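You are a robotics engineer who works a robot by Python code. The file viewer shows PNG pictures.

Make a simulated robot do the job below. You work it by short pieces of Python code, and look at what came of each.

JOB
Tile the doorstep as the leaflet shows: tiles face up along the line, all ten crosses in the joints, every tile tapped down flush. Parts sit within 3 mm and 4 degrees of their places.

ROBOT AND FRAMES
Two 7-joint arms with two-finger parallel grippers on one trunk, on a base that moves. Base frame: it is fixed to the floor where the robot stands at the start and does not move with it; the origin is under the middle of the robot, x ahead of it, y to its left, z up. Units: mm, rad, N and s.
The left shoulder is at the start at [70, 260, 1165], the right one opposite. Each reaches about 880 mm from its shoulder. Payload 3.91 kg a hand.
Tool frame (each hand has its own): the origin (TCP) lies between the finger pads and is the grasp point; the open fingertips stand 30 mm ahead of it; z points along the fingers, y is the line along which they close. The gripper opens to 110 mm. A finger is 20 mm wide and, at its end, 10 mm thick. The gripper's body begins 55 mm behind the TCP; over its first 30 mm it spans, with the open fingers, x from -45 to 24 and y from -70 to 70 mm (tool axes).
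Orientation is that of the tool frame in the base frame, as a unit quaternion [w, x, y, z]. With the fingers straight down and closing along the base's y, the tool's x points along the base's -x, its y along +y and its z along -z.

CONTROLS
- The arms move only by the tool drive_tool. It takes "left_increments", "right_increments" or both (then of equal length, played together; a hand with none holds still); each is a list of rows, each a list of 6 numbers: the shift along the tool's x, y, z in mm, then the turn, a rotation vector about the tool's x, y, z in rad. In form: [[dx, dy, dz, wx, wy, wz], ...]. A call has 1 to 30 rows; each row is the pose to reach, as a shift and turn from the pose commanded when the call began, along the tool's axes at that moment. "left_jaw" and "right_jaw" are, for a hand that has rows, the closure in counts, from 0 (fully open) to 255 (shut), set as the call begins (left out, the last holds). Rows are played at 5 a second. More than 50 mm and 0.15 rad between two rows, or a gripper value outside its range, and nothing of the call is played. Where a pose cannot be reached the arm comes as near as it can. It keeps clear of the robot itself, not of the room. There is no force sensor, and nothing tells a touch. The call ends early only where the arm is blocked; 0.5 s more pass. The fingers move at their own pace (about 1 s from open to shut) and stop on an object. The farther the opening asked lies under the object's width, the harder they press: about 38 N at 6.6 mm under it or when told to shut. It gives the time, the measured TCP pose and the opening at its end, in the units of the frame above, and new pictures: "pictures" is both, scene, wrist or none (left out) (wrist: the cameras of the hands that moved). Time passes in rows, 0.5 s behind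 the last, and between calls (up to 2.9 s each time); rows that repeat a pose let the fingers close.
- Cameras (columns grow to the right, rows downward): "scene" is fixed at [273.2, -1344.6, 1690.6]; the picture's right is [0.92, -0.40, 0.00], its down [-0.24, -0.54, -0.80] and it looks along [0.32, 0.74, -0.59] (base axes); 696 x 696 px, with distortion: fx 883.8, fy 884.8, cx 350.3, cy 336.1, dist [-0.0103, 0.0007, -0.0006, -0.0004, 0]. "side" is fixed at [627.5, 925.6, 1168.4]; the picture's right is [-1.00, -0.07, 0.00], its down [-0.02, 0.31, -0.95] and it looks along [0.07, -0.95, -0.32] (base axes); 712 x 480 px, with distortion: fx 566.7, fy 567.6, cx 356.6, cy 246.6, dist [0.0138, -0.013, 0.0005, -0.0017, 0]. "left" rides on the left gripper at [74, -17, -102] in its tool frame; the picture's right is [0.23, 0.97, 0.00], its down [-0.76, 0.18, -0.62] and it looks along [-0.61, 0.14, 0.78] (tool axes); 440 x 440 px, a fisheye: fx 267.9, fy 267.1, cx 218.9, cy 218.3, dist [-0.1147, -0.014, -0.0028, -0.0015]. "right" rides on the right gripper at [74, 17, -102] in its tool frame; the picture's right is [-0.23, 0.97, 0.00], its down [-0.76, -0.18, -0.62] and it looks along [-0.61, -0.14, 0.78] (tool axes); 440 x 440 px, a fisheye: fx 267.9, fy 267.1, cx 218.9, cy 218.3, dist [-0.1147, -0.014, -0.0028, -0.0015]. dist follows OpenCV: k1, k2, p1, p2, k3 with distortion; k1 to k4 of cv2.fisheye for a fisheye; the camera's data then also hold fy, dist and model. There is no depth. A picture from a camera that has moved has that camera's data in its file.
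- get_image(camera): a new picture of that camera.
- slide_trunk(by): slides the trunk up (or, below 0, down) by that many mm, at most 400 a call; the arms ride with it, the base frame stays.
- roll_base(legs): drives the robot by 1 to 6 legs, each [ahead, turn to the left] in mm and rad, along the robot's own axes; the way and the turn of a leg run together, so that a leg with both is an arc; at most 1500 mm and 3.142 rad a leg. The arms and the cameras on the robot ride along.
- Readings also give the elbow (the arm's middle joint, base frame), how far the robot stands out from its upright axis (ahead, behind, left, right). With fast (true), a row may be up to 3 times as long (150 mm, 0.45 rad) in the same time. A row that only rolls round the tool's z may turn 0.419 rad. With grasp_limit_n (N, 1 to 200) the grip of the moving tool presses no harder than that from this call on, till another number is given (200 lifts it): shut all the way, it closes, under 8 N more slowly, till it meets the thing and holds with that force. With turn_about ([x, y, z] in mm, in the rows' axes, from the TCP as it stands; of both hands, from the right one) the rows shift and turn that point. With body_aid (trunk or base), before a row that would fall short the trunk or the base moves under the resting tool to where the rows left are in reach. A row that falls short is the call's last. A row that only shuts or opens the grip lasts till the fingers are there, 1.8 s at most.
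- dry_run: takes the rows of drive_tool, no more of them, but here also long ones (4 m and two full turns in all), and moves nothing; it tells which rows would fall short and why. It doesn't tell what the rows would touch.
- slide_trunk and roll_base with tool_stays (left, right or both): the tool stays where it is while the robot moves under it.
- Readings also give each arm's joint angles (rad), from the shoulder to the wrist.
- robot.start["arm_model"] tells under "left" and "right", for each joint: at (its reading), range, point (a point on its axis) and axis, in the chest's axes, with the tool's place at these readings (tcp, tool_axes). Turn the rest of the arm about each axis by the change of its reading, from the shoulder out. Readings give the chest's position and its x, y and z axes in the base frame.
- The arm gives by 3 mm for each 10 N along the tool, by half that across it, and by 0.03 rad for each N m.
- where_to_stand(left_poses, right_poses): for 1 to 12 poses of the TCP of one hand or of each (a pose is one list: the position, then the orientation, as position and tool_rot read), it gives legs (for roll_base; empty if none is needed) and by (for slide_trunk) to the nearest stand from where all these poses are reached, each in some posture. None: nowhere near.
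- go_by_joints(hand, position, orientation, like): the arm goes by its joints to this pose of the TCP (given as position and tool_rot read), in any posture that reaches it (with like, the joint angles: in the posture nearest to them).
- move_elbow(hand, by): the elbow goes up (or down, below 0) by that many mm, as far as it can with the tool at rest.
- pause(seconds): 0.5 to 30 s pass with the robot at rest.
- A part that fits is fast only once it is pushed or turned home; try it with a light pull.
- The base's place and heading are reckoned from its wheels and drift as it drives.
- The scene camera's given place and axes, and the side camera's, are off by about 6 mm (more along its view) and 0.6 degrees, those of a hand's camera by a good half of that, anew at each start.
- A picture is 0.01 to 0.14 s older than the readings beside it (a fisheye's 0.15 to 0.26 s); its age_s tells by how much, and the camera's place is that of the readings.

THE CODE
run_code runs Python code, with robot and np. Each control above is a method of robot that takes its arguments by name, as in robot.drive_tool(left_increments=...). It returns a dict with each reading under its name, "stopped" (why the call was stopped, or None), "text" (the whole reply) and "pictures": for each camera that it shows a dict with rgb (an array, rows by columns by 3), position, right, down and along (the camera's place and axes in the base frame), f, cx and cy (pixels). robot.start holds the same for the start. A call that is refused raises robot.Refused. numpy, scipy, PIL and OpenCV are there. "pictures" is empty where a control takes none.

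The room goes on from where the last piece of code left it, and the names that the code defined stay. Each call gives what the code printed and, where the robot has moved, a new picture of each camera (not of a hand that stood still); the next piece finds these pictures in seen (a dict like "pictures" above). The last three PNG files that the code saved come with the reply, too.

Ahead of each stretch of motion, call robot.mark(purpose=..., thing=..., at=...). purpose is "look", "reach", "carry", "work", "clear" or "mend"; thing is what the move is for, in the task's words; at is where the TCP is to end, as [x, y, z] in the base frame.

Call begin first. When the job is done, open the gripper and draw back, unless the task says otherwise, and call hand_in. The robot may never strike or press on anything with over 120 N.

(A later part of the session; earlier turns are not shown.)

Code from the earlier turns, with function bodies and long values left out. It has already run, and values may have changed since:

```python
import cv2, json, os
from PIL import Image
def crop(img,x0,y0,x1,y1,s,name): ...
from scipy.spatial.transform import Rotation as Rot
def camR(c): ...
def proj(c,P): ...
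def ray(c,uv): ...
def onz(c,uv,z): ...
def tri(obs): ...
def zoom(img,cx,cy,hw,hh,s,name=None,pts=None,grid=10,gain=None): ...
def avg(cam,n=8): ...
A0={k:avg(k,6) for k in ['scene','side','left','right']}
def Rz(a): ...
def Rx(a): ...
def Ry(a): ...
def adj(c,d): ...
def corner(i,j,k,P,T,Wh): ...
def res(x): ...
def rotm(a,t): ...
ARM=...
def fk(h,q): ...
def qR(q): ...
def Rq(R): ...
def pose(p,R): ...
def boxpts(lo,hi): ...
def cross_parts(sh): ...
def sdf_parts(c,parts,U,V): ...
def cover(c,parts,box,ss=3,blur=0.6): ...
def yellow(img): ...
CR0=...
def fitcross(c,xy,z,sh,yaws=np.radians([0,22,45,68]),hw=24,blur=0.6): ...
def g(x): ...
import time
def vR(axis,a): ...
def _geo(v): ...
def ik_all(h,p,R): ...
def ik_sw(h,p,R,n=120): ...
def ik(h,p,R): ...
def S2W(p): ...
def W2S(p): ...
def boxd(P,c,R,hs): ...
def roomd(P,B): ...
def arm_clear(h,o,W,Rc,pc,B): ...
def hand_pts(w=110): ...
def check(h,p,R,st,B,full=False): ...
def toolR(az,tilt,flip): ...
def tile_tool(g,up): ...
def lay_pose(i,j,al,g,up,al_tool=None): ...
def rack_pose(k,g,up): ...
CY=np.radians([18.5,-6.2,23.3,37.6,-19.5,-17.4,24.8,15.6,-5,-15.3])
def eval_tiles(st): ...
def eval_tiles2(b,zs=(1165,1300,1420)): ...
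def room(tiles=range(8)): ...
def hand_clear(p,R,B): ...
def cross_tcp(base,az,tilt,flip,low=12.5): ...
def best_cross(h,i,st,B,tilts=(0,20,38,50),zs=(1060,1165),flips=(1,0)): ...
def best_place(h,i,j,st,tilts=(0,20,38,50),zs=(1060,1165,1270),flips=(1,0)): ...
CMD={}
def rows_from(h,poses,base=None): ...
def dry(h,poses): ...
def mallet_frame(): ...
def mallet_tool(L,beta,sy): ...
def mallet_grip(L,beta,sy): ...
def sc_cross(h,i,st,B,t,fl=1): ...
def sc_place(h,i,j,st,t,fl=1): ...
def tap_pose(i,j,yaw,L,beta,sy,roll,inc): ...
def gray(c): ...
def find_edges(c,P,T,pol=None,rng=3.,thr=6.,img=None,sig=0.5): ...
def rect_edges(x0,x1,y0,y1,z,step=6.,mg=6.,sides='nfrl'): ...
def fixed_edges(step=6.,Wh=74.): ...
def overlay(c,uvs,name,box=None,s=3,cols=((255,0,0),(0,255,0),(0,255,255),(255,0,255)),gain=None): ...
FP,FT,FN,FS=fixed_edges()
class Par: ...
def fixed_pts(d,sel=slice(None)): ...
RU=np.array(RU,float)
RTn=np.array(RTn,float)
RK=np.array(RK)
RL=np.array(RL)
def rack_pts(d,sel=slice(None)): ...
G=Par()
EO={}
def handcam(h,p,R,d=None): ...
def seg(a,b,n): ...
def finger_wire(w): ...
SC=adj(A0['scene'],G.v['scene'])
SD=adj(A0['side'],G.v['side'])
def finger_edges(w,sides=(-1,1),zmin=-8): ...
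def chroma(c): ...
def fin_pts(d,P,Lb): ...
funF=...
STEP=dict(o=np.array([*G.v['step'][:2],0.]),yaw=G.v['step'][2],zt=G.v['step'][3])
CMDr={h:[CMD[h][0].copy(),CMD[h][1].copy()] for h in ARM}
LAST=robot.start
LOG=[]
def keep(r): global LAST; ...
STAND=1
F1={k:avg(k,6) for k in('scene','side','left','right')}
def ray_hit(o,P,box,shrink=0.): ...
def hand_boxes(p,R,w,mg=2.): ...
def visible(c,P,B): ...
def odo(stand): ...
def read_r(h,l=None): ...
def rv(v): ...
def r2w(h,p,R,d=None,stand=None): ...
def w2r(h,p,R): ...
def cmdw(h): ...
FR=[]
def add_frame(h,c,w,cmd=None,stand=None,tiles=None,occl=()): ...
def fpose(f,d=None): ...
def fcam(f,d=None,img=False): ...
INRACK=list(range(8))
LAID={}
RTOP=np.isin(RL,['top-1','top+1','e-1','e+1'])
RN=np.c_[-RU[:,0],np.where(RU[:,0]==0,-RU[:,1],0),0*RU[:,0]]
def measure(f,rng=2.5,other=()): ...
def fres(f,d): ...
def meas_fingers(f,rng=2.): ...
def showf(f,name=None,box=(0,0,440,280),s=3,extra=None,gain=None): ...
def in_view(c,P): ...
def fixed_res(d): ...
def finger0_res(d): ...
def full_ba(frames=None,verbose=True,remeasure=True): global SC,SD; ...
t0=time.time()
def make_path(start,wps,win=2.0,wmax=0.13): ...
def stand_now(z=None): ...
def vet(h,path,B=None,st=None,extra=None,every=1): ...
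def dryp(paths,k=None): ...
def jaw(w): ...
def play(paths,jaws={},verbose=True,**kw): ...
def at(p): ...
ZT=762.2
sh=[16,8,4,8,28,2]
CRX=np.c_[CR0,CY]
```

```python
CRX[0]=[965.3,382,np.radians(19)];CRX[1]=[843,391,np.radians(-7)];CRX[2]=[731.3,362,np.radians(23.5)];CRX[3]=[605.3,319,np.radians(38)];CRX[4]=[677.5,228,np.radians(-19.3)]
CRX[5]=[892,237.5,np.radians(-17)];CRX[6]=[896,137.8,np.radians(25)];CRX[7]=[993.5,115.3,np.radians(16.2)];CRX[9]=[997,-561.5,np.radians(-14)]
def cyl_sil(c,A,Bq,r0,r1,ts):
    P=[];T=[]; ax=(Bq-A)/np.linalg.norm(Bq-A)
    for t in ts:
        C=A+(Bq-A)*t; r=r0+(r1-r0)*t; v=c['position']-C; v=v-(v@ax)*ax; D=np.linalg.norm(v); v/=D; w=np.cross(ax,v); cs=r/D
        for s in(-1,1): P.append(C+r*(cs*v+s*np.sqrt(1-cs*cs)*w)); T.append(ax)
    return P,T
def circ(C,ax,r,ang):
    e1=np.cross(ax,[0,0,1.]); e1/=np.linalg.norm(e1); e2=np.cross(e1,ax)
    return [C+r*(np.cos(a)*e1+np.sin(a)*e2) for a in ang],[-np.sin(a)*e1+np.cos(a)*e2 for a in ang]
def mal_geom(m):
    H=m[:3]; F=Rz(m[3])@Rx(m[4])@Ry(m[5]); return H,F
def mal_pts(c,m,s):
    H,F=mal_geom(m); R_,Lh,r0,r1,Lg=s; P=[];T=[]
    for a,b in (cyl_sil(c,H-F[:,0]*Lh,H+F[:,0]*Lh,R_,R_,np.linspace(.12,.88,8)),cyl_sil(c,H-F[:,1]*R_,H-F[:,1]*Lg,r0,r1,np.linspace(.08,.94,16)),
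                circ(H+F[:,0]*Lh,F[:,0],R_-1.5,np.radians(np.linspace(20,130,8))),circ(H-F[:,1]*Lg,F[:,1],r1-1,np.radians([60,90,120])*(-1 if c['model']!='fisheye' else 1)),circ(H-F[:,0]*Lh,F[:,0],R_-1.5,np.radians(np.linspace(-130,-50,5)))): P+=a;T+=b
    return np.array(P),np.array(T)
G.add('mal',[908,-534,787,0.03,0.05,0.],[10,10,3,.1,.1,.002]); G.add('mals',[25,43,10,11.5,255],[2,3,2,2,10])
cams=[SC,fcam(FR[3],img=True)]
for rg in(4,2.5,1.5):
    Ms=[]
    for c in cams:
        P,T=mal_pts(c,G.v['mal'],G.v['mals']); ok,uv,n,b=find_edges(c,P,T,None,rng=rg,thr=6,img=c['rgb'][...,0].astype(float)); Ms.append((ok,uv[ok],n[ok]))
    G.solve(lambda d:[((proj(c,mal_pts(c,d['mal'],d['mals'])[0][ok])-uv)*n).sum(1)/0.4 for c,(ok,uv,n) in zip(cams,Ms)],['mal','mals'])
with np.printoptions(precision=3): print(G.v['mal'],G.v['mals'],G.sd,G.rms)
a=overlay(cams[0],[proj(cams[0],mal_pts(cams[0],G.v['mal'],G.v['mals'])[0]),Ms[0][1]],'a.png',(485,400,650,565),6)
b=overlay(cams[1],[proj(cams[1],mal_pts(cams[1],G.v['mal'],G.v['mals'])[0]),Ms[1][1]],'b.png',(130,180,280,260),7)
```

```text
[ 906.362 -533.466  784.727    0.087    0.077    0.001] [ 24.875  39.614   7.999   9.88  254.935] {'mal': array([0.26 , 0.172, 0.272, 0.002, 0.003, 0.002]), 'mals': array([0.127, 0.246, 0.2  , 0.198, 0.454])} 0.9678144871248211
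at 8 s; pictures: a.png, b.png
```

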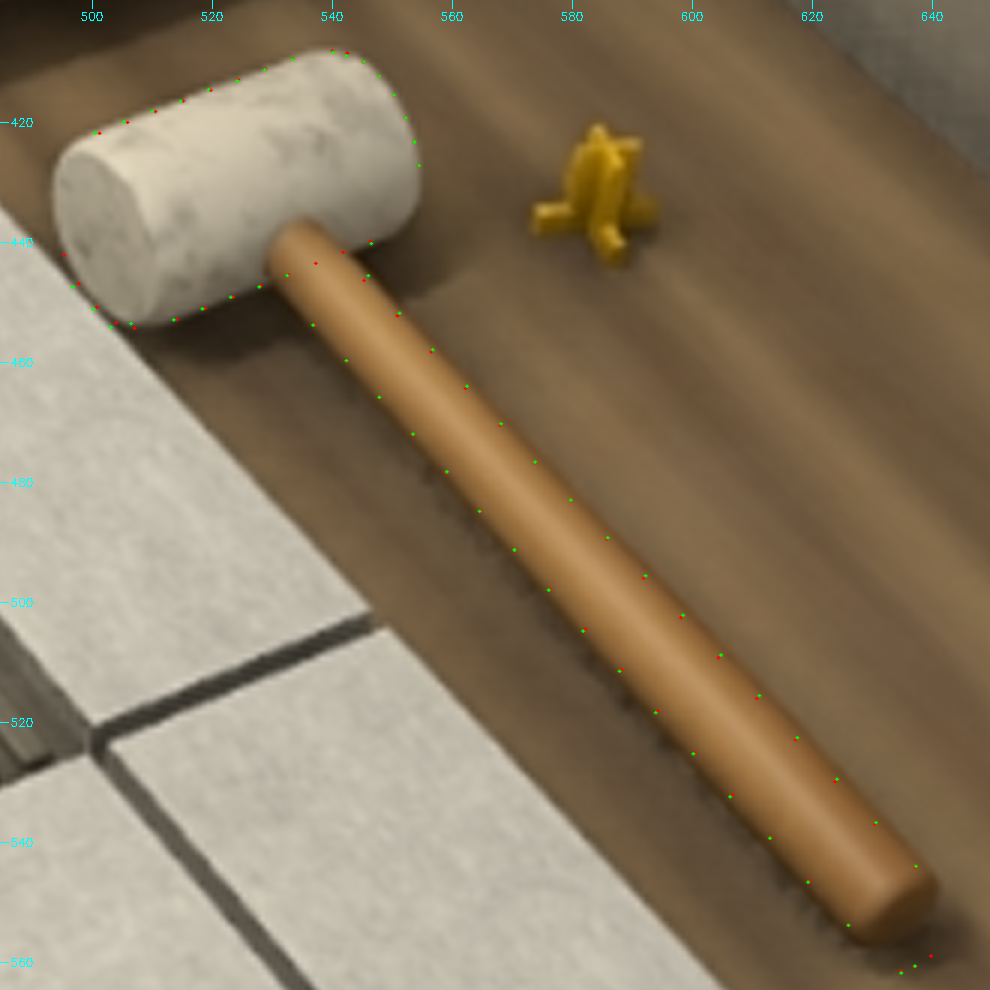

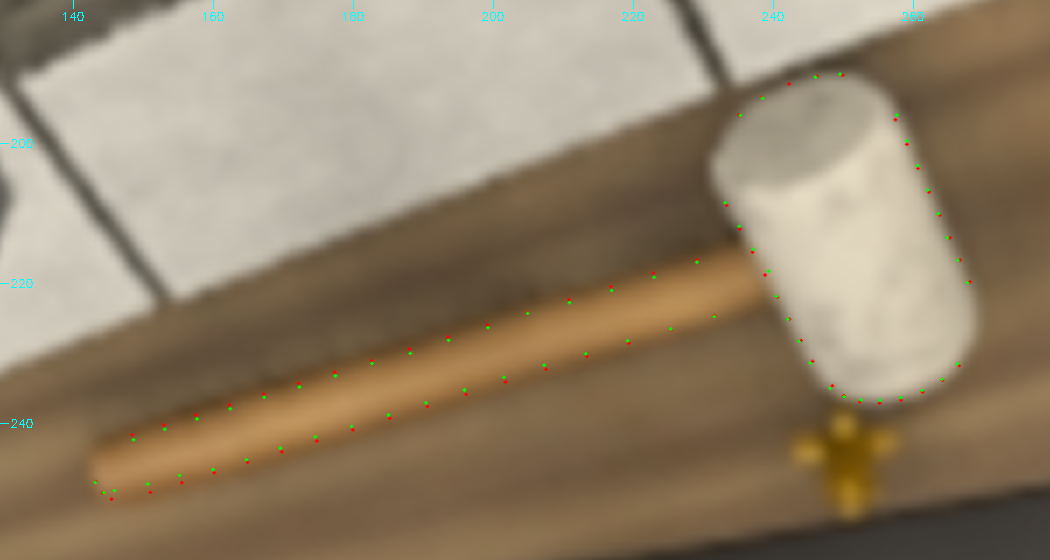

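```python
_room=room; MALLET_DOWN=True
def room(tiles=range(8)):
    B=_room(tiles)
    if MALLET_DOWN:
        H,F=mal_geom(G.v['mal']); B+=[(H,F,np.array([40,25,25.])),(H-F[:,1]*137,F,np.array([10,112,10.]))]
    return B
def finger_pts(w):
    return np.array([[x,s*(w/2+y),z] for s in(-1,1) for x in(-10,10) for z,ys in[(30,(0,10)),(20,(0,10)),(10,(0,10)),(2,(0,18)),(-15,(0,18)),(-30,(0,18)),(-45,(0,22))] for y in ys],float)
B8=room()
for t in(20,25,30):
    p,R=cross_tcp([*CRX[9,:2],ZT],CRX[9,2]+np.pi/4,np.radians(t),1,11); print(t,p,roomd(finger_pts(40)@R.T+p,B8[1:]).min(),hand_clear(p,R,B8),check('right',p,R,stand_now(),B8))
T9=np.radians(25)
pg,Rg=cross_tcp([*CRX[9,:2],ZT],CRX[9,2]+np.pi/4,T9,1,11)
p0,R0=cmdw('right')
path=make_path((p0,R0),[(pg+[-45,-30,130],Rg),(pg+[0,0,35],Rg,30)])
o=vet('right',path,extra=finger_pts(60)); dryp({'right':path})
```

```text
20 [ 991.68 -564.7   804.81] 14.137639625404837 15.407640415793718 0.48312897563285107
25 [ 990.32 -565.52  804.62] 11.52380020951237 12.802575164902784 0.5624467300479364
30 [ 988.98 -566.32  804.18] 8.912856457217824 10.21494355642285 0.6327529628727462
right 25 rows: joint margin 0.23, chest 98, arm-room 20, hand-room 32, load-room 24, q7 -2.71..-1.31 max q7 step 0.11
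dry: every row is in reach
at 8 s; pictures: scene, side
```

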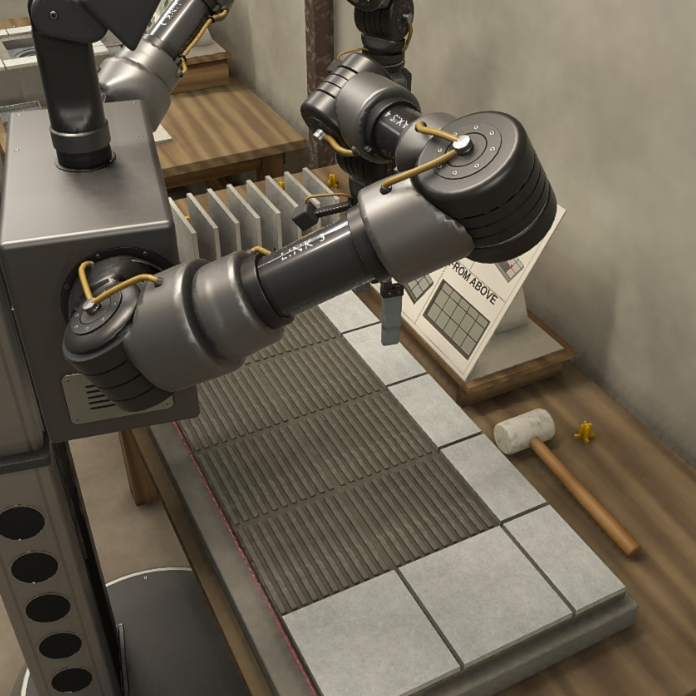

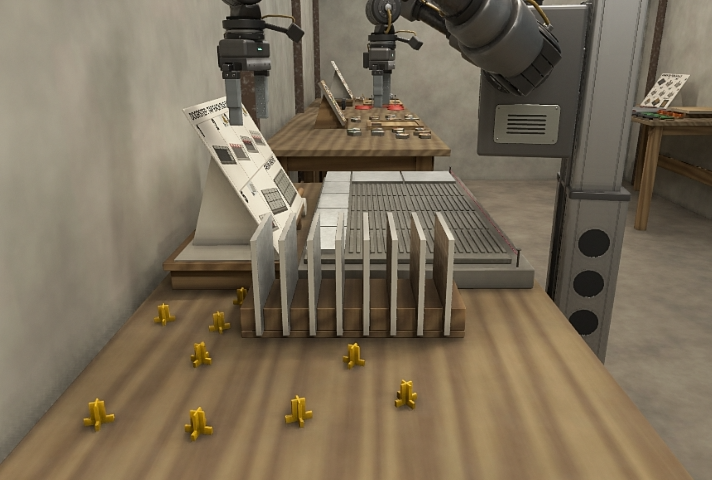

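```python
_g=[[x,y,z] for x in np.linspace(-45,24,6) for y in np.linspace(-70,70,11) for z in(-55,-75,-95,-115)]
_g+=[[x,y,z] for x,z in[(40,-120),(60,-105),(80,-90),(95,-100),(112,-115),(100,-145),(80,-160),(50,-160)] for y in np.linspace(-40,40,5)]+[[-62,y,z] for y in np.linspace(-40,40,7) for z in(-68,-90,-110)]
HPD=np.array(_g); HP=HPD[::3]
o=vet('right',path,extra=finger_pts(60))
robot.mark(purpose='reach',thing='cross',at=at(pg))
r=play({'right':path},{'right':jaw(42)})
f=add_frame('right',avg('right',8),r['right_grip_width']); measure(f,3); 
def cross_wire(x,z,sh=None):
    L,hf,t,Ls,H,tt=sh or [16,8,4,8,28,2]; W=[]
    for k in range(4):
        for a,b in(([Ls,-t/2,hf],[L,-t/2,hf]),([Ls,t/2,hf],[L,t/2,hf]),([L,-t/2,hf],[L,t/2,hf]),([0,0,H],[Ls,0,H]),([L,-t/2,0],[L,t/2,0])): W.append(seg(a,b,5)@Rz(x[2]+k*np.pi/2).T)
    return np.vstack(W)+[x[0],x[1],z]
c=fcam(f,img=True); u,v=proj(c,[*CRX[9,:2],ZT+14])[0]
a=overlay(c,[proj(c,cross_wire(CRX[9],ZT))],None,(u-40,v-40,u+40,v+40),8); b=overlay(c,[],None,(u-40,v-40,u+40,v+40),8)
Image.fromarray(np.hstack([a,b])).save('a.png')
```

```text
right 25 rows: joint margin 0.23, chest 98, arm-room 20, hand-room 61, load-room 24, q7 -2.71..-1.31 max q7 step 0.11
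!! t: 13.6
left_position: [868.7, -77.1, 1088.4]
left_tool_rot: [0.0, 0.068, 0.998, 0.0]
left_grip_width: 109.9
left_joint angles: [2.283, 0.693, -2.117, 1.681, -1.464, 0.518, 2.438]
left_elbow: [680.3, 76.2, 1354.6]
right_position: [976.2, -583.3, 836.7]
right_tool_rot: [-0.058, 0.942, 0.258, 0.208]
right_grip_width: 41.4
right_joint angles: [1.525, 0.314, -1.834, 1.161, -0.871, -0.014, -1.37]
right_elbow: [690.8, -766.4, 1139.5]
right joints allow a turn about the tool's z of: [6.283, -2.094]
trunk travel left (down, up): [-675.0, 265.0]
robot x, y, heading: [302.0, -356.8, -0.135]
stands out: [747.0, 284.0, 564.0, 428.0]
chest position: [302.7, -358.4, 1162.2]
chest axes: [[0.9905, -0.1373, -0.0002], [0.1373, 0.9905, -0.0001], [0.0003, 0.0, 1.0]]
right t 13.6 err [ 0.09  0.53 -0.29] mrad [0.44 3.14 2.33] w 41.4 q [1.525, 0.314, -1.834, 1.161, -0.871, -0.014, -1.37] chest z 1162.2
at 14 s; pictures: scene, right, side, a.png
```

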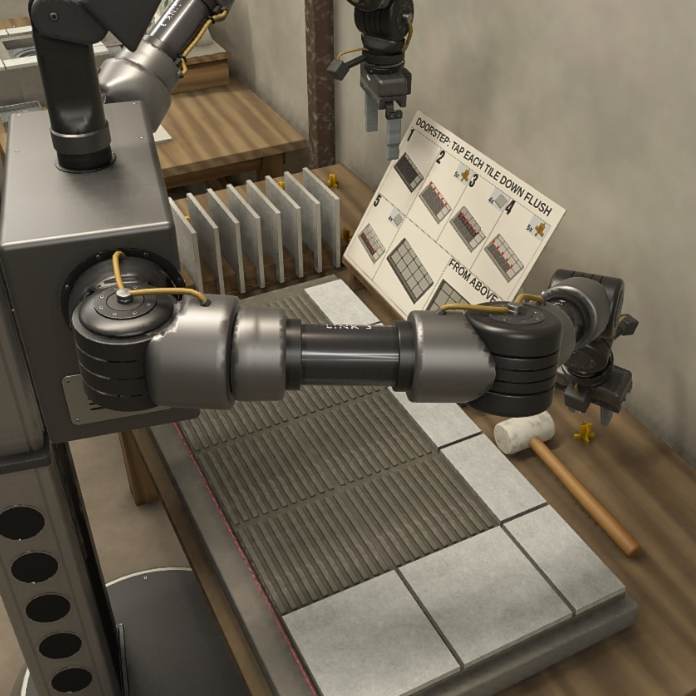

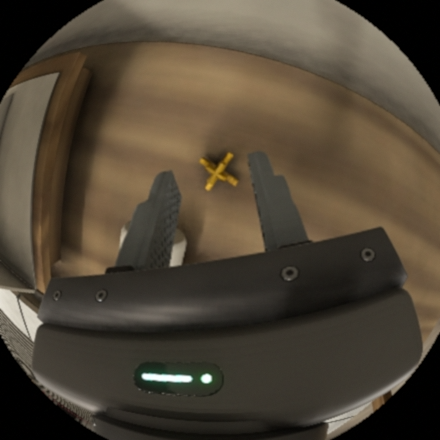

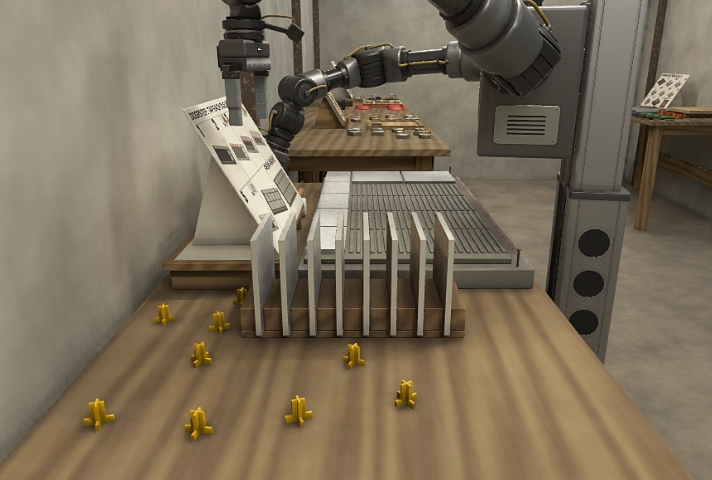

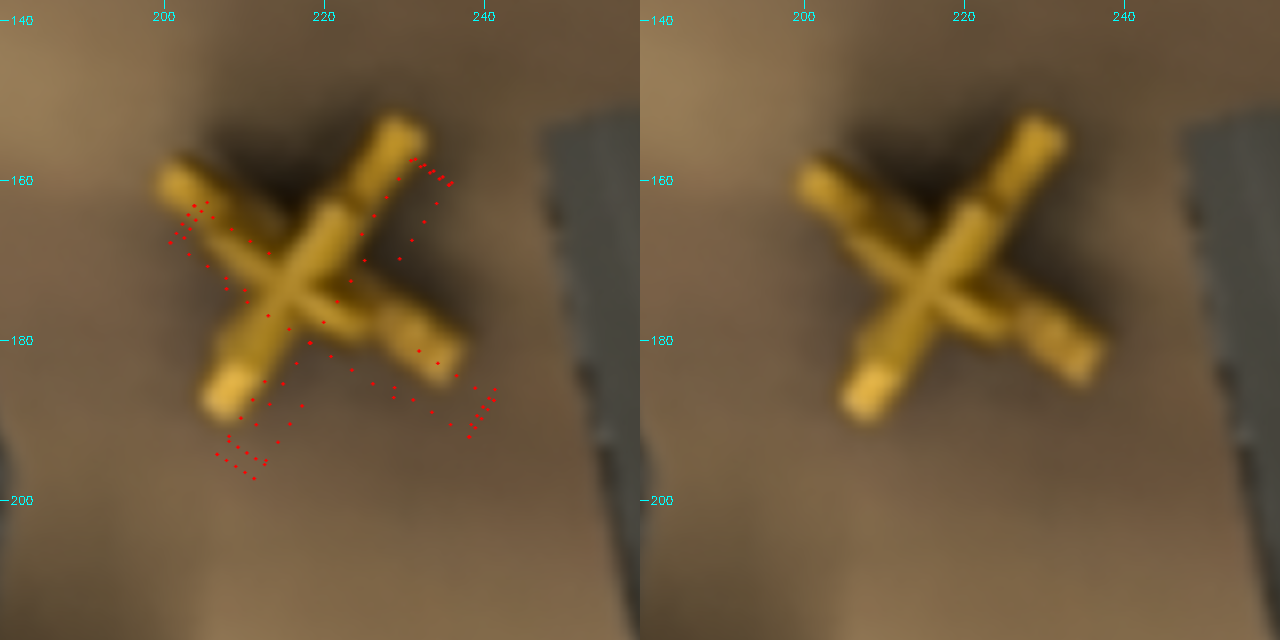

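```python
def cross_hulls(sh):
    L,hf,t,Ls,H,H1,tt=sh; out=[]
    for k in(0,1):
        R=Rz(k*np.pi/2); s=(t-tt)/2/(H-H1); nrm=np.hypot(1,s)
        foot=[([1,0,0],L),([-1,0,0],L),([0,1,0],t/2),([0,-1,0],t/2),([0,0,1],hf),([0,0,-1],0)]
        stem=[([1,0,0],Ls),([-1,0,0],Ls),([0,1,0],t/2),([0,-1,0],t/2),([0,0,1],H),([0,0,-1],0),([0,1/nrm,s/nrm],(t/2+s*H1)/nrm),([0,-1/nrm,s/nrm],(t/2+s*H1)/nrm)]
        side=[(0+k)%4,(2+k)%4,(1+k)%4,(3+k)%4]
        out.append((np.array([a for a,b in foot],float)@R.T,np.array([b for a,b in foot]),np.array(side+[4,4])))
        out.append((np.array([a for a,b in stem],float)@R.T,np.array([b for a,b in stem]),np.array(side+[5,5,6+side[2],6+side[3]])))
    return out
def ychan(rgb):
    im=rgb.astype(float); return 0.5*(im[...,0]+im[...,1])-1.62*im[...,2]
class CrossFit:
    def __init__(s,c,P,hw,occl=(),ss=3,bgk=None):
        u,v=proj(c,P)[0].round().astype(int); H_,W_=c['rgb'].shape[:2]; s.box=(max(0,u-hw),max(0,v-hw),min(W_,u+hw),min(H_,v+hw)); u0,v0,u1,v1=s.box; s.ss=ss; s.c=c
        U,V=np.meshgrid(u0+(np.arange((u1-u0)*ss)+0.5)/ss-0.5,v0+(np.arange((v1-v0)*ss)+0.5)/ss-0.5); rs=np.random.RandomState(0)
        U=U+(rs.rand(*U.shape)-0.5)/ss; V=V+(rs.rand(*U.shape)-0.5)/ss
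        s.shape=U.shape; s.D=ray(c,np.c_[U.ravel(),V.ravel()]).astype(np.float32); s.o=np.array(c['position']); s.tmax=np.full(len(s.D),1e9)
        for cc,R,hs in occl:
            a=(s.o-cc)@R; d=s.D@R; d=np.where(np.abs(d)<1e-9,1e-9,d); t1=(-hs-a)/d;t2=(hs-a)/d; tn=np.minimum(t1,t2).max(1); tf=np.maximum(t1,t2).min(1); s.tmax=np.where((tn<tf)&(tf>0),np.minimum(tn,s.tmax),s.tmax)
        im=c['rgb'][v0:v1,u0:u1].astype(float); s.rg=0.5*(im[...,0]+im[...,1]); s.b=im[...,2]
        k=bgk or np.percentile((s.rg+1)/(s.b+1),70); s.y=np.maximum(s.rg-k*s.b,0); s.k=k
    def layers(s,p,R,sh,blur):
        o=(s.o-p)@R; D=s.D@R.astype(np.float32); best=s.tmax.copy(); lab=np.full(len(D),-1); zz=np.zeros(len(D))
        for N,b,lb in cross_hulls(sh):
            dn=D@N.T.astype(np.float32); dn[np.abs(dn)<1e-9]=1e-9; t=(b-N@o).astype(np.float32)/dn; te=np.where(dn<0,t,-1e9); k=te.argmax(1); tn=te[np.arange(len(k)),k]; tf=np.where(dn>0,t,1e9).min(1)
            h=(tn<tf)&(tn<best); best[h]=tn[h]; lab[h]=lb[k[h]]
        zz=(o[2]+best*D[:,2])/sh[4]; Ls=[]; hgt=s.shape[0]//s.ss
        f=lambda a:cv2.GaussianBlur(a.reshape(s.shape).astype(np.float32),(0,0),blur*s.ss).reshape(hgt,s.ss,-1,s.ss).mean((1,3)).ravel()
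        for l in range(10): Ls.append(f(lab==l))
        Ls.append(f(np.where((lab>=0)&(lab<4),zz-0.5,0)))
        return np.array(Ls).T
    def res(s,p,R,sh,blur,model=False):
        A=s.layers(p,R,sh,blur); y=s.y.ravel(); m=A[:,:10].sum(1); mu=(m@y)/(m@m+1e-9); x0=np.r_[np.full(10,mu),0]
        x=x0+np.linalg.solve(A.T@A+1.0*np.eye(11),A.T@(y-A@x0))
        return (A@x).reshape(s.y.shape) if model else A@x-y
def gn(f,x,steps,n=8,verbose=False):
    x=np.array(x,float); steps=np.array(steps,float); r=f(x); lam=1e-3
    for it in range(n):
        J=np.array([(f(x+d)-f(x-d))/2 for d in np.diag(steps)]).T; A=J.T@J; g=J.T@r
        for _ in range(5):
            dx=-np.linalg.solve(A+lam*np.diag(np.diag(A))+1e-9*np.eye(len(x)),g); r2=f(x+dx*steps)
            if r2@r2<r@r: lam/=3; break
            lam=lam*10+1e-2
        else: break
        x=x+dx*steps; r=r2
        if np.abs(dx).max()<0.05: break
    return x,np.sqrt(np.mean(r*r))
SH=np.array([15,8,4.2,7.5,28,20,1.8])
cf=CrossFit(c,[*CRX[9,:2],ZT+14],34)
x,e=gn(lambda x:cf.res(np.array([x[0],x[1],ZT]),Rz(x[2]),SH,1.0),CRX[9]+[3,2,0],[.3,.3,.02],12); print(x[:2],np.degrees(x[2]),e)
cs=[CrossFit(SD,[*CRX[i,:2],ZT+14],22) for i in range(4)]; xs=[]
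for i in range(4):
    xi,e=gn(lambda x:cs[i].res(np.array([x[0],x[1],ZT]),Rz(x[2]),SH,0.5),CRX[i]+[-1,4,0],[.3,.6,.03],10); xs.append(xi); print(i,xi[:2],np.degrees(xi[2]),e)
def fj(z):
    sh=z[:7]; r=[2*cf.res(np.array([z[9],z[10],ZT]),Rz(z[11]),sh,z[7])]
    for i in range(3): r.append(cs[i].res(np.array([*xs[i][:2],ZT+z[12]]),Rz(xs[i][2]),sh,z[8]))
    return np.concatenate(r)
z,e=gn(fj,np.r_[SH,1.0,0.5,x,0],[.3,.3,.2,.3,.3,1,.3,.1,.1,.3,.3,.02,.3],10); print(z,e)
up=lambda a:cv2.resize(np.clip(a*1.5,0,255).astype(np.uint8),(520,520),interpolation=cv2.INTER_CUBIC)
Image.fromarray(np.vstack([np.hstack([up(cf.y),up(cf.res(np.array([z[9],z[10],ZT]),Rz(z[11]),z[:7],z[7],True))]),np.hstack([up(cs[0].y),up(cs[0].res(np.array([*xs[0][:2],ZT+z[12]]),Rz(xs[0][2]),z[:7],z[8],True))])])).save('a.png')
```

```text
[1000.66 -557.87] -14.425977128643277 4.293623762675776
0 [962.94 386.7 ] 20.076023865546425 8.35435104637323
1 [841.32 396.3 ] -5.669225094620962 8.955394170335776
2 [732.29 365.49] 24.12219390462175 7.51738187152046
3 [606.15 322.14] 36.12472672834762 7.043552174061388
[  15.79    5.61    4.17    7.4    26.19   24.7     2.28    1.5     0.95 1000.65 -557.86   -0.25    0.6 ] 5.795970924554054
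at 14 s; pictures: a.png
```

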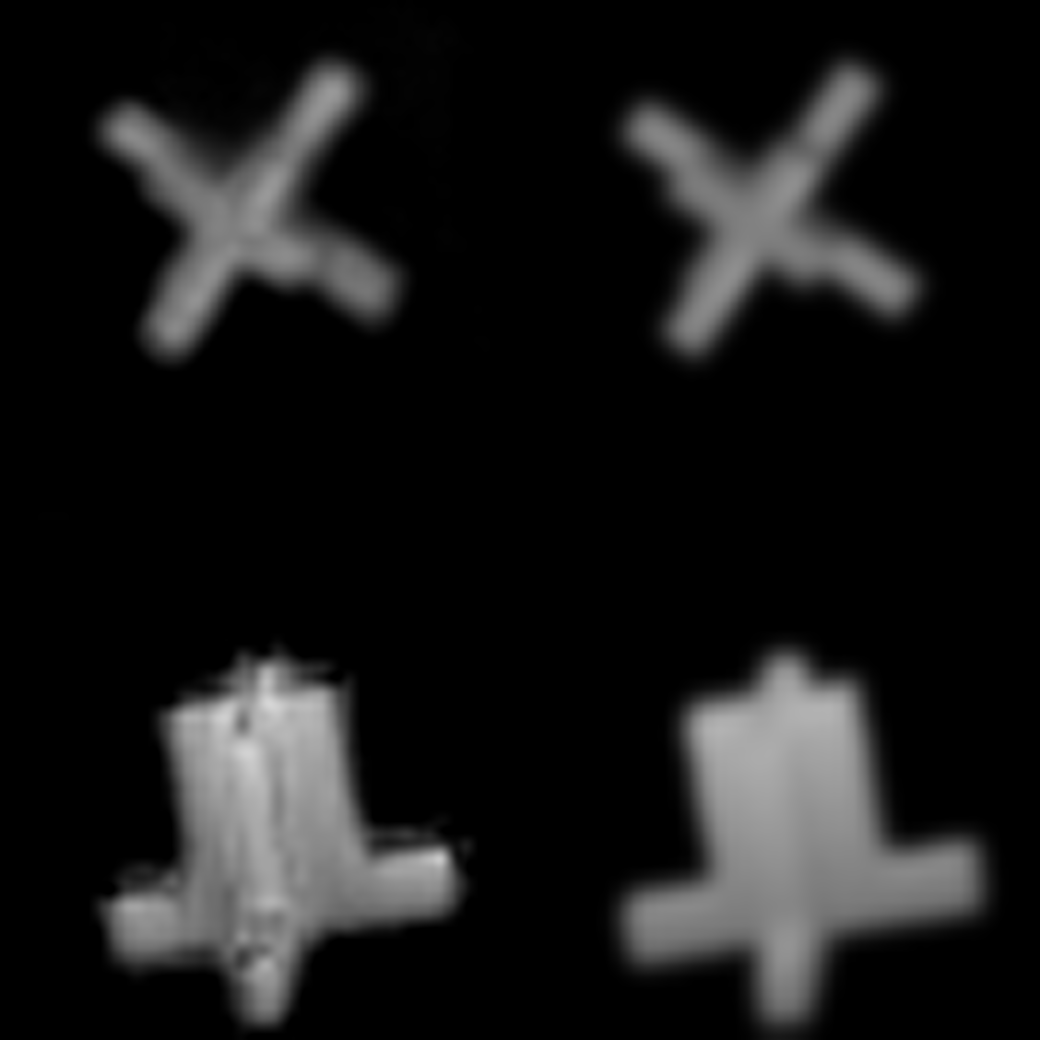

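```python
SH=np.array([15.7,6,4.2,7.4,26.5,23,2.2])
def fixedpic(nm,n=4):
    c=adj(A0[nm],G.v[nm]); c.pop('g',None); c['rgb']=avg(nm,n)['rgb']; return c
s1=fixedpic('scene'); p,R=fpose(f); W_=finger_wire(f['w'])@R.T+p
a=overlay(s1,[proj(s1,W_),proj(s1,cross_wire([1000.65,-557.9,-0.25],ZT,[15.7,6,4.2,7.4,26.5,2]))],'a.png',(555,380,645,455),11)
b=overlay(c,[proj(c,W_)],'b.png',(110,135,320,275),5.5)
print(f['E'][0].sum())
```

```text
1
at 14 s; pictures: a.png, b.png
```

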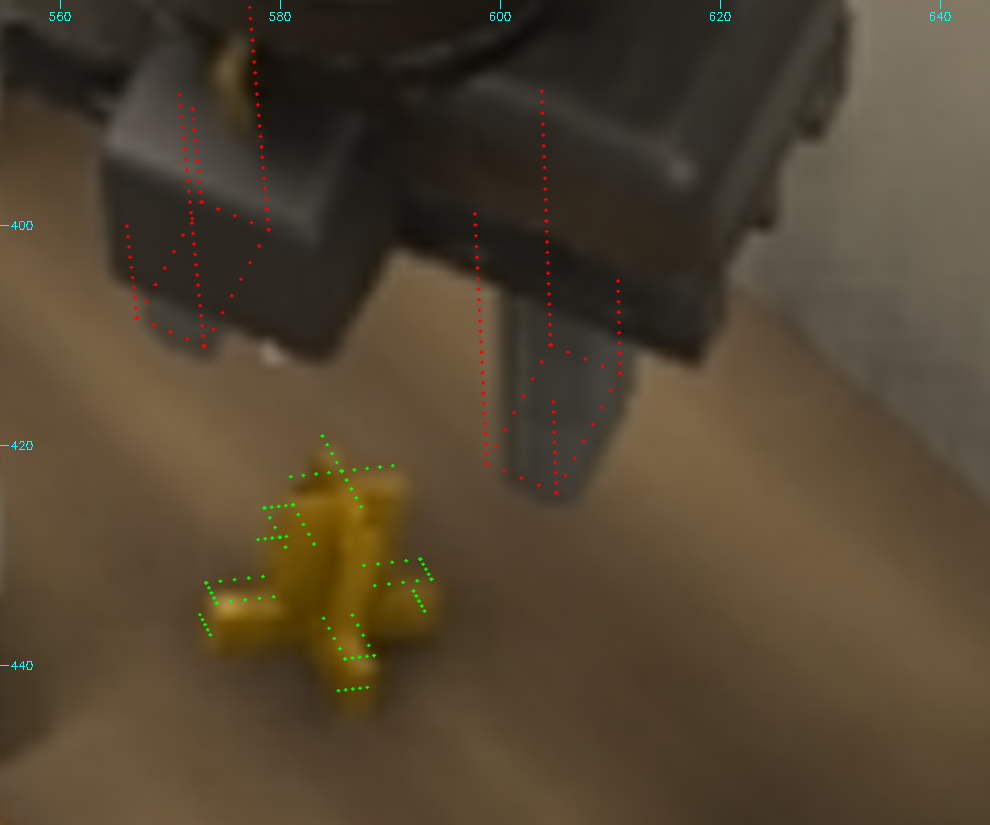

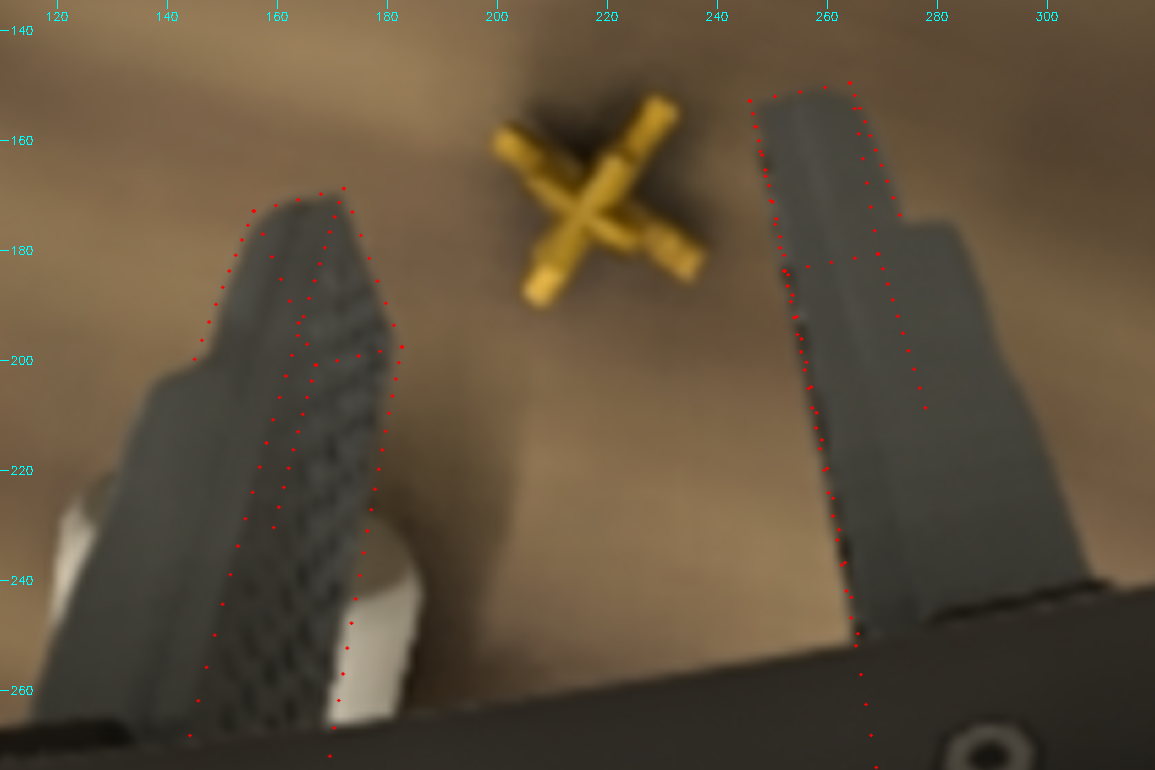

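```python
_play=play
def play(paths,jaws={},verbose=True,**kw):
    n=max(len(p) for p in paths.values()); paths={h:[w2r(h,*x) for x in p+[p[-1]]*(n-len(p))] for h,p in paths.items()}
    nc=int(np.ceil(n/30)); cuts=np.linspace(0,n,nc+1).round().astype(int)
    for a,b in zip(cuts[:-1],cuts[1:]):
        args={h+'_increments':rows_from(h,p[a:b],CMDr[h]) for h,p in paths.items()}
        if a==0: args.update({h+'_jaw':j for h,j in jaws.items()})
        r=robot.drive_tool(**args,**kw)
        for h,p in paths.items(): CMDr[h]=[p[b-1][0].copy(),p[b-1][1].copy()]
        keep(r); odd={k:v for k,v in r.items() if k not in robot.start and 'allow a turn' not in k}
        if r['stopped'] or odd:
            print('!!',r['stopped'],odd)
            if r['stopped'] or any('short' in k for k in odd): print(r['text']); raise RuntimeError('stopped')
    if verbose:
        for h in paths:
            p,R=read_r(h); print(h,'t',r['t'],'err',p-CMDr[h][0],'mrad',Rot.from_matrix(R@CMDr[h][1].T).as_rotvec()*1000,'w',r[h+'_grip_width'],'q',r[h+'_joint angles'],'chest z',r['chest position'][2])
    return r
def grip(h,j,**kw): return play({h:[cmdw(h)]},{h:j},**kw)
CRX[9]=[1000.65,-557.9,np.radians(-14.4)]
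pg,Rg=cross_tcp([*CRX[9,:2],ZT],CRX[9,2]+np.pi/4,T9,1,11.5)
path=make_path(cmdw('right'),[(pg+[0,0,20],Rg,14),(pg,Rg,12)],win=1.5)
robot.mark(purpose='reach',thing='cross',at=at(pg))
play({'right':path}); r=grip('right',255,grasp_limit_n=22)
f=add_frame('right',avg('right',8),r['right_grip_width']); measure(f,3); c=fcam(f,img=True)
def finger_boxes(p,R,w):
    return [b for s in(-1,1) for b in[(p+R@[0,s*(w/2+4.8),15],R,np.array([10,4.8,15])),(p+R@[0,s*(w/2+8),-25],R,np.array([10,8,28]))]]
p,R=fpose(f); cf=CrossFit(c,[*CRX[9,:2],ZT+10],40,finger_boxes(p,R,f['w']))
x,e=gn(lambda x:cf.res(x[:3],Rz(x[3]),SH,1.5),[*CRX[9,:2],ZT,CRX[9,2]],[.3,.3,1,.02],10); print(x[:3],np.degrees(x[3]),e,'in tool',R.T@(x[:3]-p))
def show_cf(cf,p,R,blur,name='a.png',sh=None):
    u0,v0,u1,v1=cf.box; s=520/(u1-u0); up=lambda a:cv2.resize(np.clip(a,0,255).astype(np.uint8),(520,int(s*(v1-v0))),interpolation=cv2.INTER_CUBIC)
    m=cf.res(p,R,SH if sh is None else sh,blur,True); Image.fromarray(np.hstack([up(cf.c['rgb'][v0:v1,u0:u1]*1.3),up(np.stack([cf.y,m,cf.y],-1)*1.7)])).save(name)
show_cf(cf,x[:3],Rz(x[3]),1.5)
```

```text
right t 14.9 err [-0.88  1.36 -0.4 ] mrad [ 1.24  1.82 -1.18] w 41.4 q [1.464, 0.283, -1.852, 1.093, -0.819, -0.024, -1.396] chest z 1162.2
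right t 17.3 err [-0.26  1.46 -0.3 ] mrad [ 1.24  1.82 -1.2 ] w 13.5 q [1.464, 0.279, -1.852, 1.087, -0.819, -0.021, -1.398] chest z 1162.2
[1000.88 -559.06  772.14] -12.004063140027418 2.8693241360164574 in tool [-7.23  1.12 33.01]
at 17 s; pictures: scene, right, side, a.png
```

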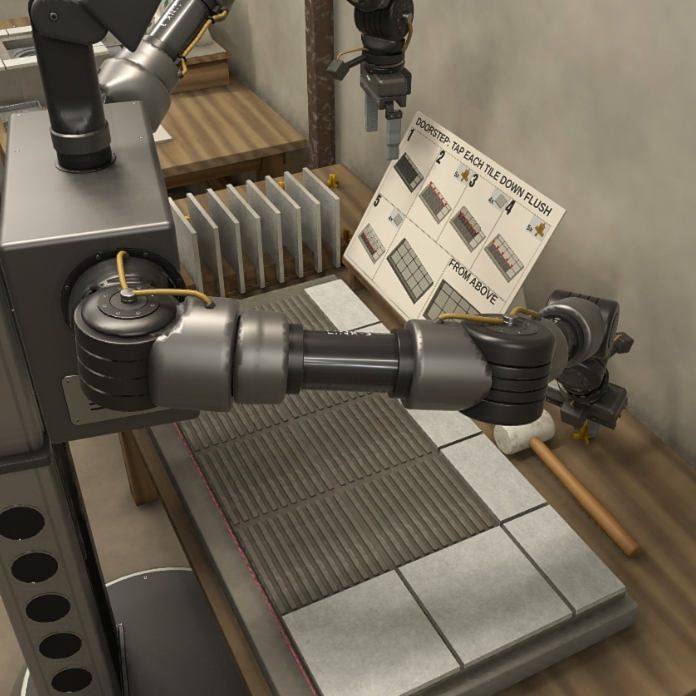

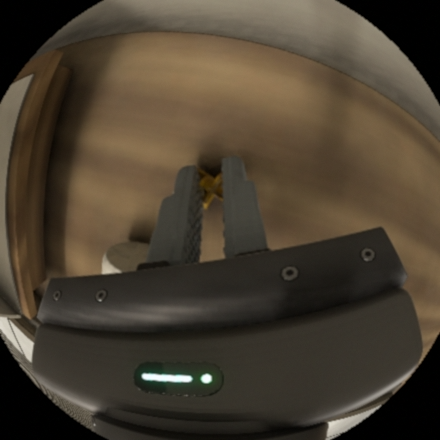

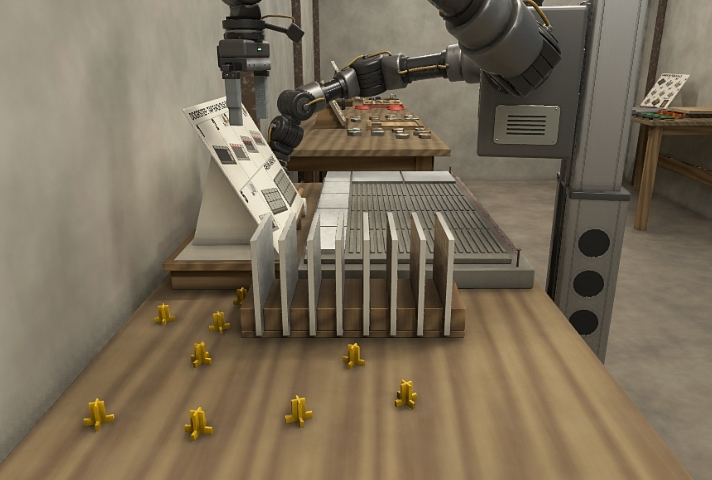

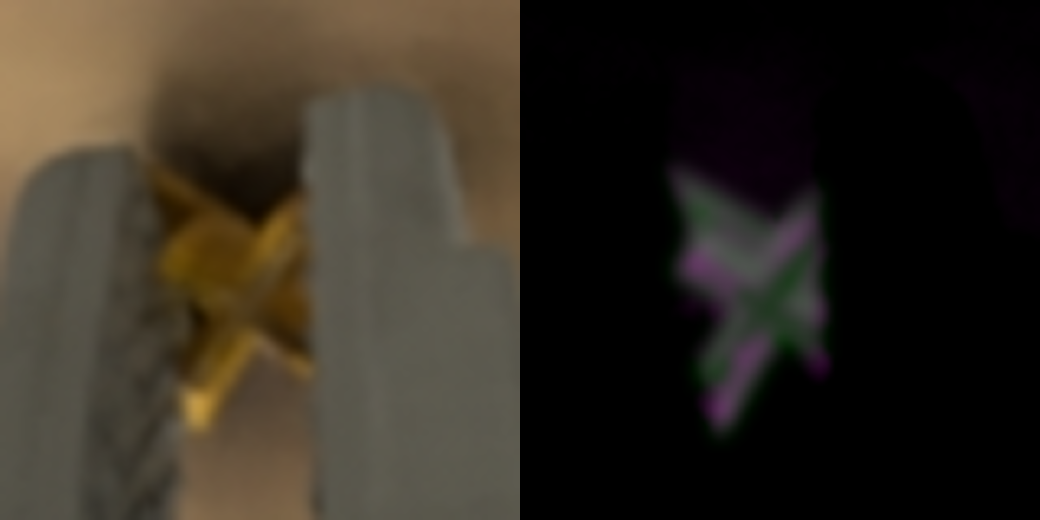

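```python
for zz in(ZT-2,ZT,ZT+3):
    x,e=gn(lambda x:cf.res(np.array([x[0],x[1],zz]),Rz(x[2]),SH,1.5),CRX[9],[.3,.3,.02],10); print(x[:2],np.degrees(x[2]),e,'in tool',R.T@([*x[:2],zz]-p))
x,e=gn(lambda x:cf.res(np.array([x[0],x[1],ZT]),Rz(x[2]),SH,1.5),CRX[9],[.3,.3,.02],10)
print('nominal',R.T@([*CRX[9,:2],ZT]-p))
show_cf(cf,np.array([*x[:2],ZT]),Rz(x[2]),1.5)
u,v=proj(c,[*x[:2],ZT+14])[0]
Image.fromarray(np.hstack([overlay(c,[proj(c,finger_wire(f['w'])@R.T+p),proj(c,cross_wire(x,ZT,[15.7,6,4.2,7.4,26.5,2]))],None,(u-35,v-35,u+35,v+35),9,gain=1),overlay(c,[],None,(u-35,v-35,u+35,v+35),9,gain=1)])).save('b.png')
s1=fixedpic('scene'); overlay(s1,[proj(s1,cross_wire(x,ZT,[15.7,6,4.2,7.4,26.5,2]))],'c.png',(555,400,625,455),12,gain=1);
```

```text
[ 998.94 -557.94] -11.312415735033424 3.0759188190418745 in tool [-13.27  -0.83  43.37]
[ 999.29 -558.12] -11.23588319436864 3.019829447470368 in tool [-12.24  -0.51  41.65]
[ 999.84 -558.41] -11.224789428347483 2.9311035625567485 in tool [-10.67   0.03  39.07]
nominal [-11.07  -0.    42.19]
at 17 s; pictures: a.png, b.png, c.png
```

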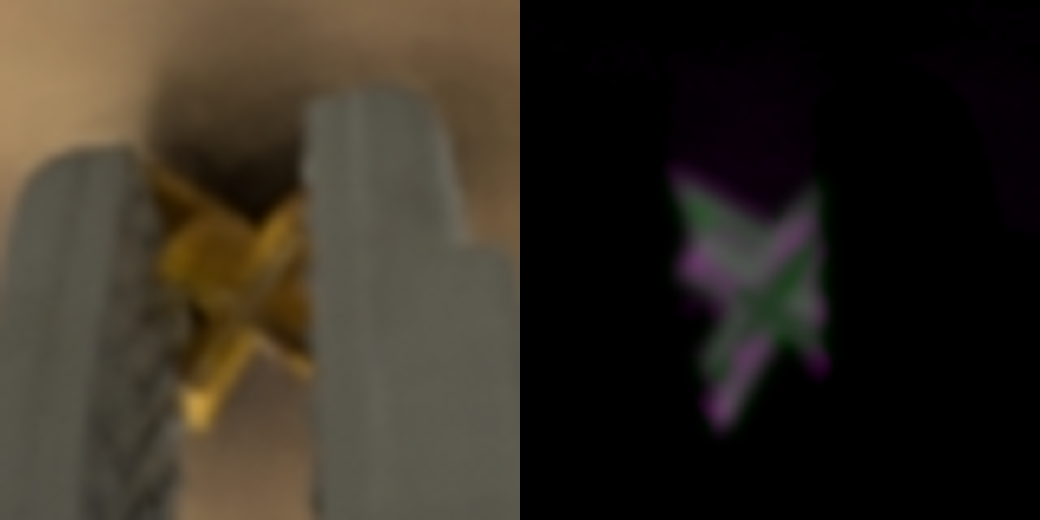

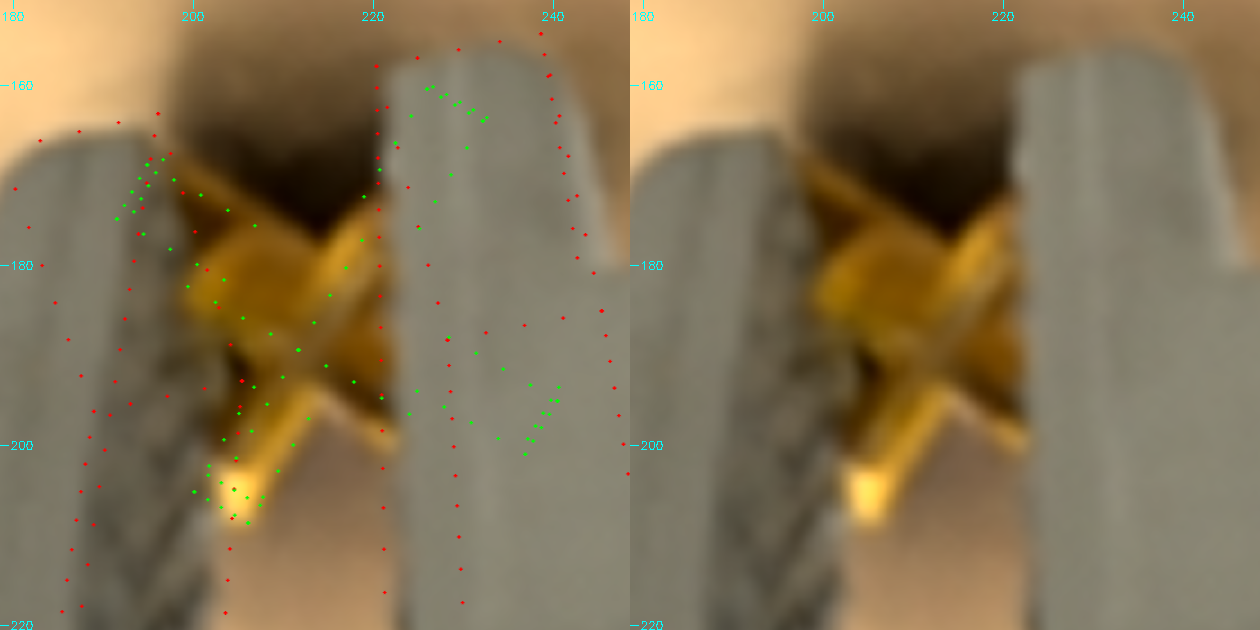

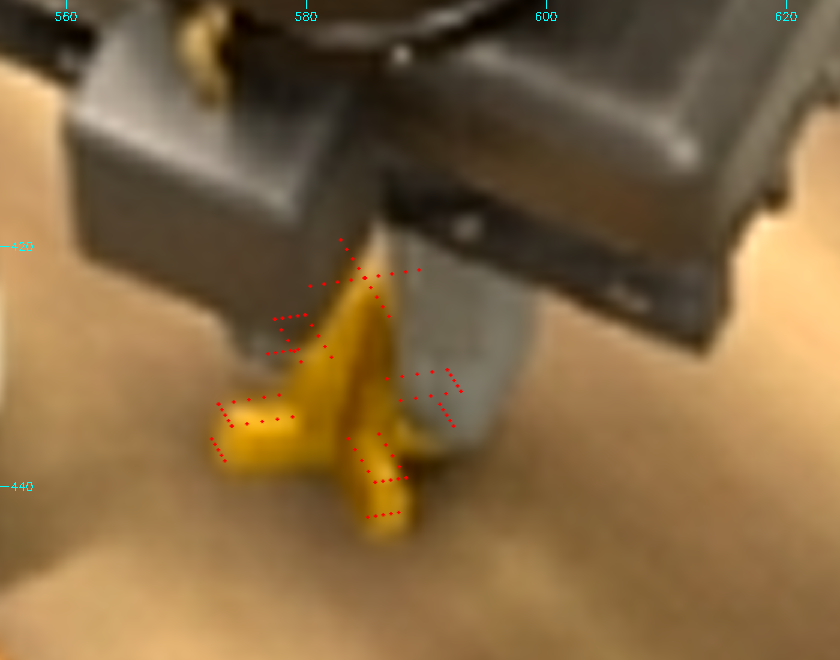

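```python
def PITCH(): return G.v['dim'][0]
def node(i,j,z): return S2W([-PITCH()*i,PITCH()*j,z])
def cross_target(i,j,z,az,tilt,off,dxy=(0,0),dyaw=0.):
    R=toolR(STEP['yaw']+np.radians(az)+dyaw,tilt,1); return node(i,j,z)+Rz(STEP['yaw'])@[*dxy,0]-R@off,R
OFF=np.array([-11.6,-0.3,42.]); ZS=STEP['zt']
ph,Rh=cross_target(0,0,ZS+9,45,T9,OFF)
p0,R0=cmdw('right')
path=make_path((p0,R0),[(p0+[0,0,25],R0,18),(p0+[-10,-10,90],R0,35),(ph+[15,10,35],Rh),(ph,Rh,16)])
o=vet('right',path[2:],extra=np.vstack([finger_pts(14),OFF+[[15,0,0],[-15,0,0],[0,15,0],[0,-15,0]]])); dryp({'right':path})
robot.mark(purpose='carry',thing='cross',at=at(ph))
r=play({'right':path})
f=add_frame('right',avg('right',10),r['right_grip_width']+1); measure(f,5); showf(f,'a.png',(60,20,380,280),4)
s1=fixedpic('scene'); p,R=fpose(f); xb=p+R@OFF; u,v=proj(s1,xb)[0]; overlay(s1,[proj(s1,cross_wire([*xb[:2],STEP['yaw']],xb[2],[15.7,6,4.2,7.4,26.5,2]))],'b.png',(u-35,v-35,u+35,v+25),12,gain=1);
```

```text
right 12 rows: joint margin 0.44, chest 105, arm-room 2, hand-room 61, load-room 1, q7 -1.28..-1.62 max q7 step 0.08
dry: every row is in reach
right t 20.6 err [ 0.58  1.38 -0.71] mrad [-5.33 -0.88 -2.09] w 13.5 q [1.607, 1.063, -1.827, 2.072, -0.929, -0.093, -1.597] chest z 1161.9
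at 21 s; pictures: scene, right, side, a.png, b.png
```

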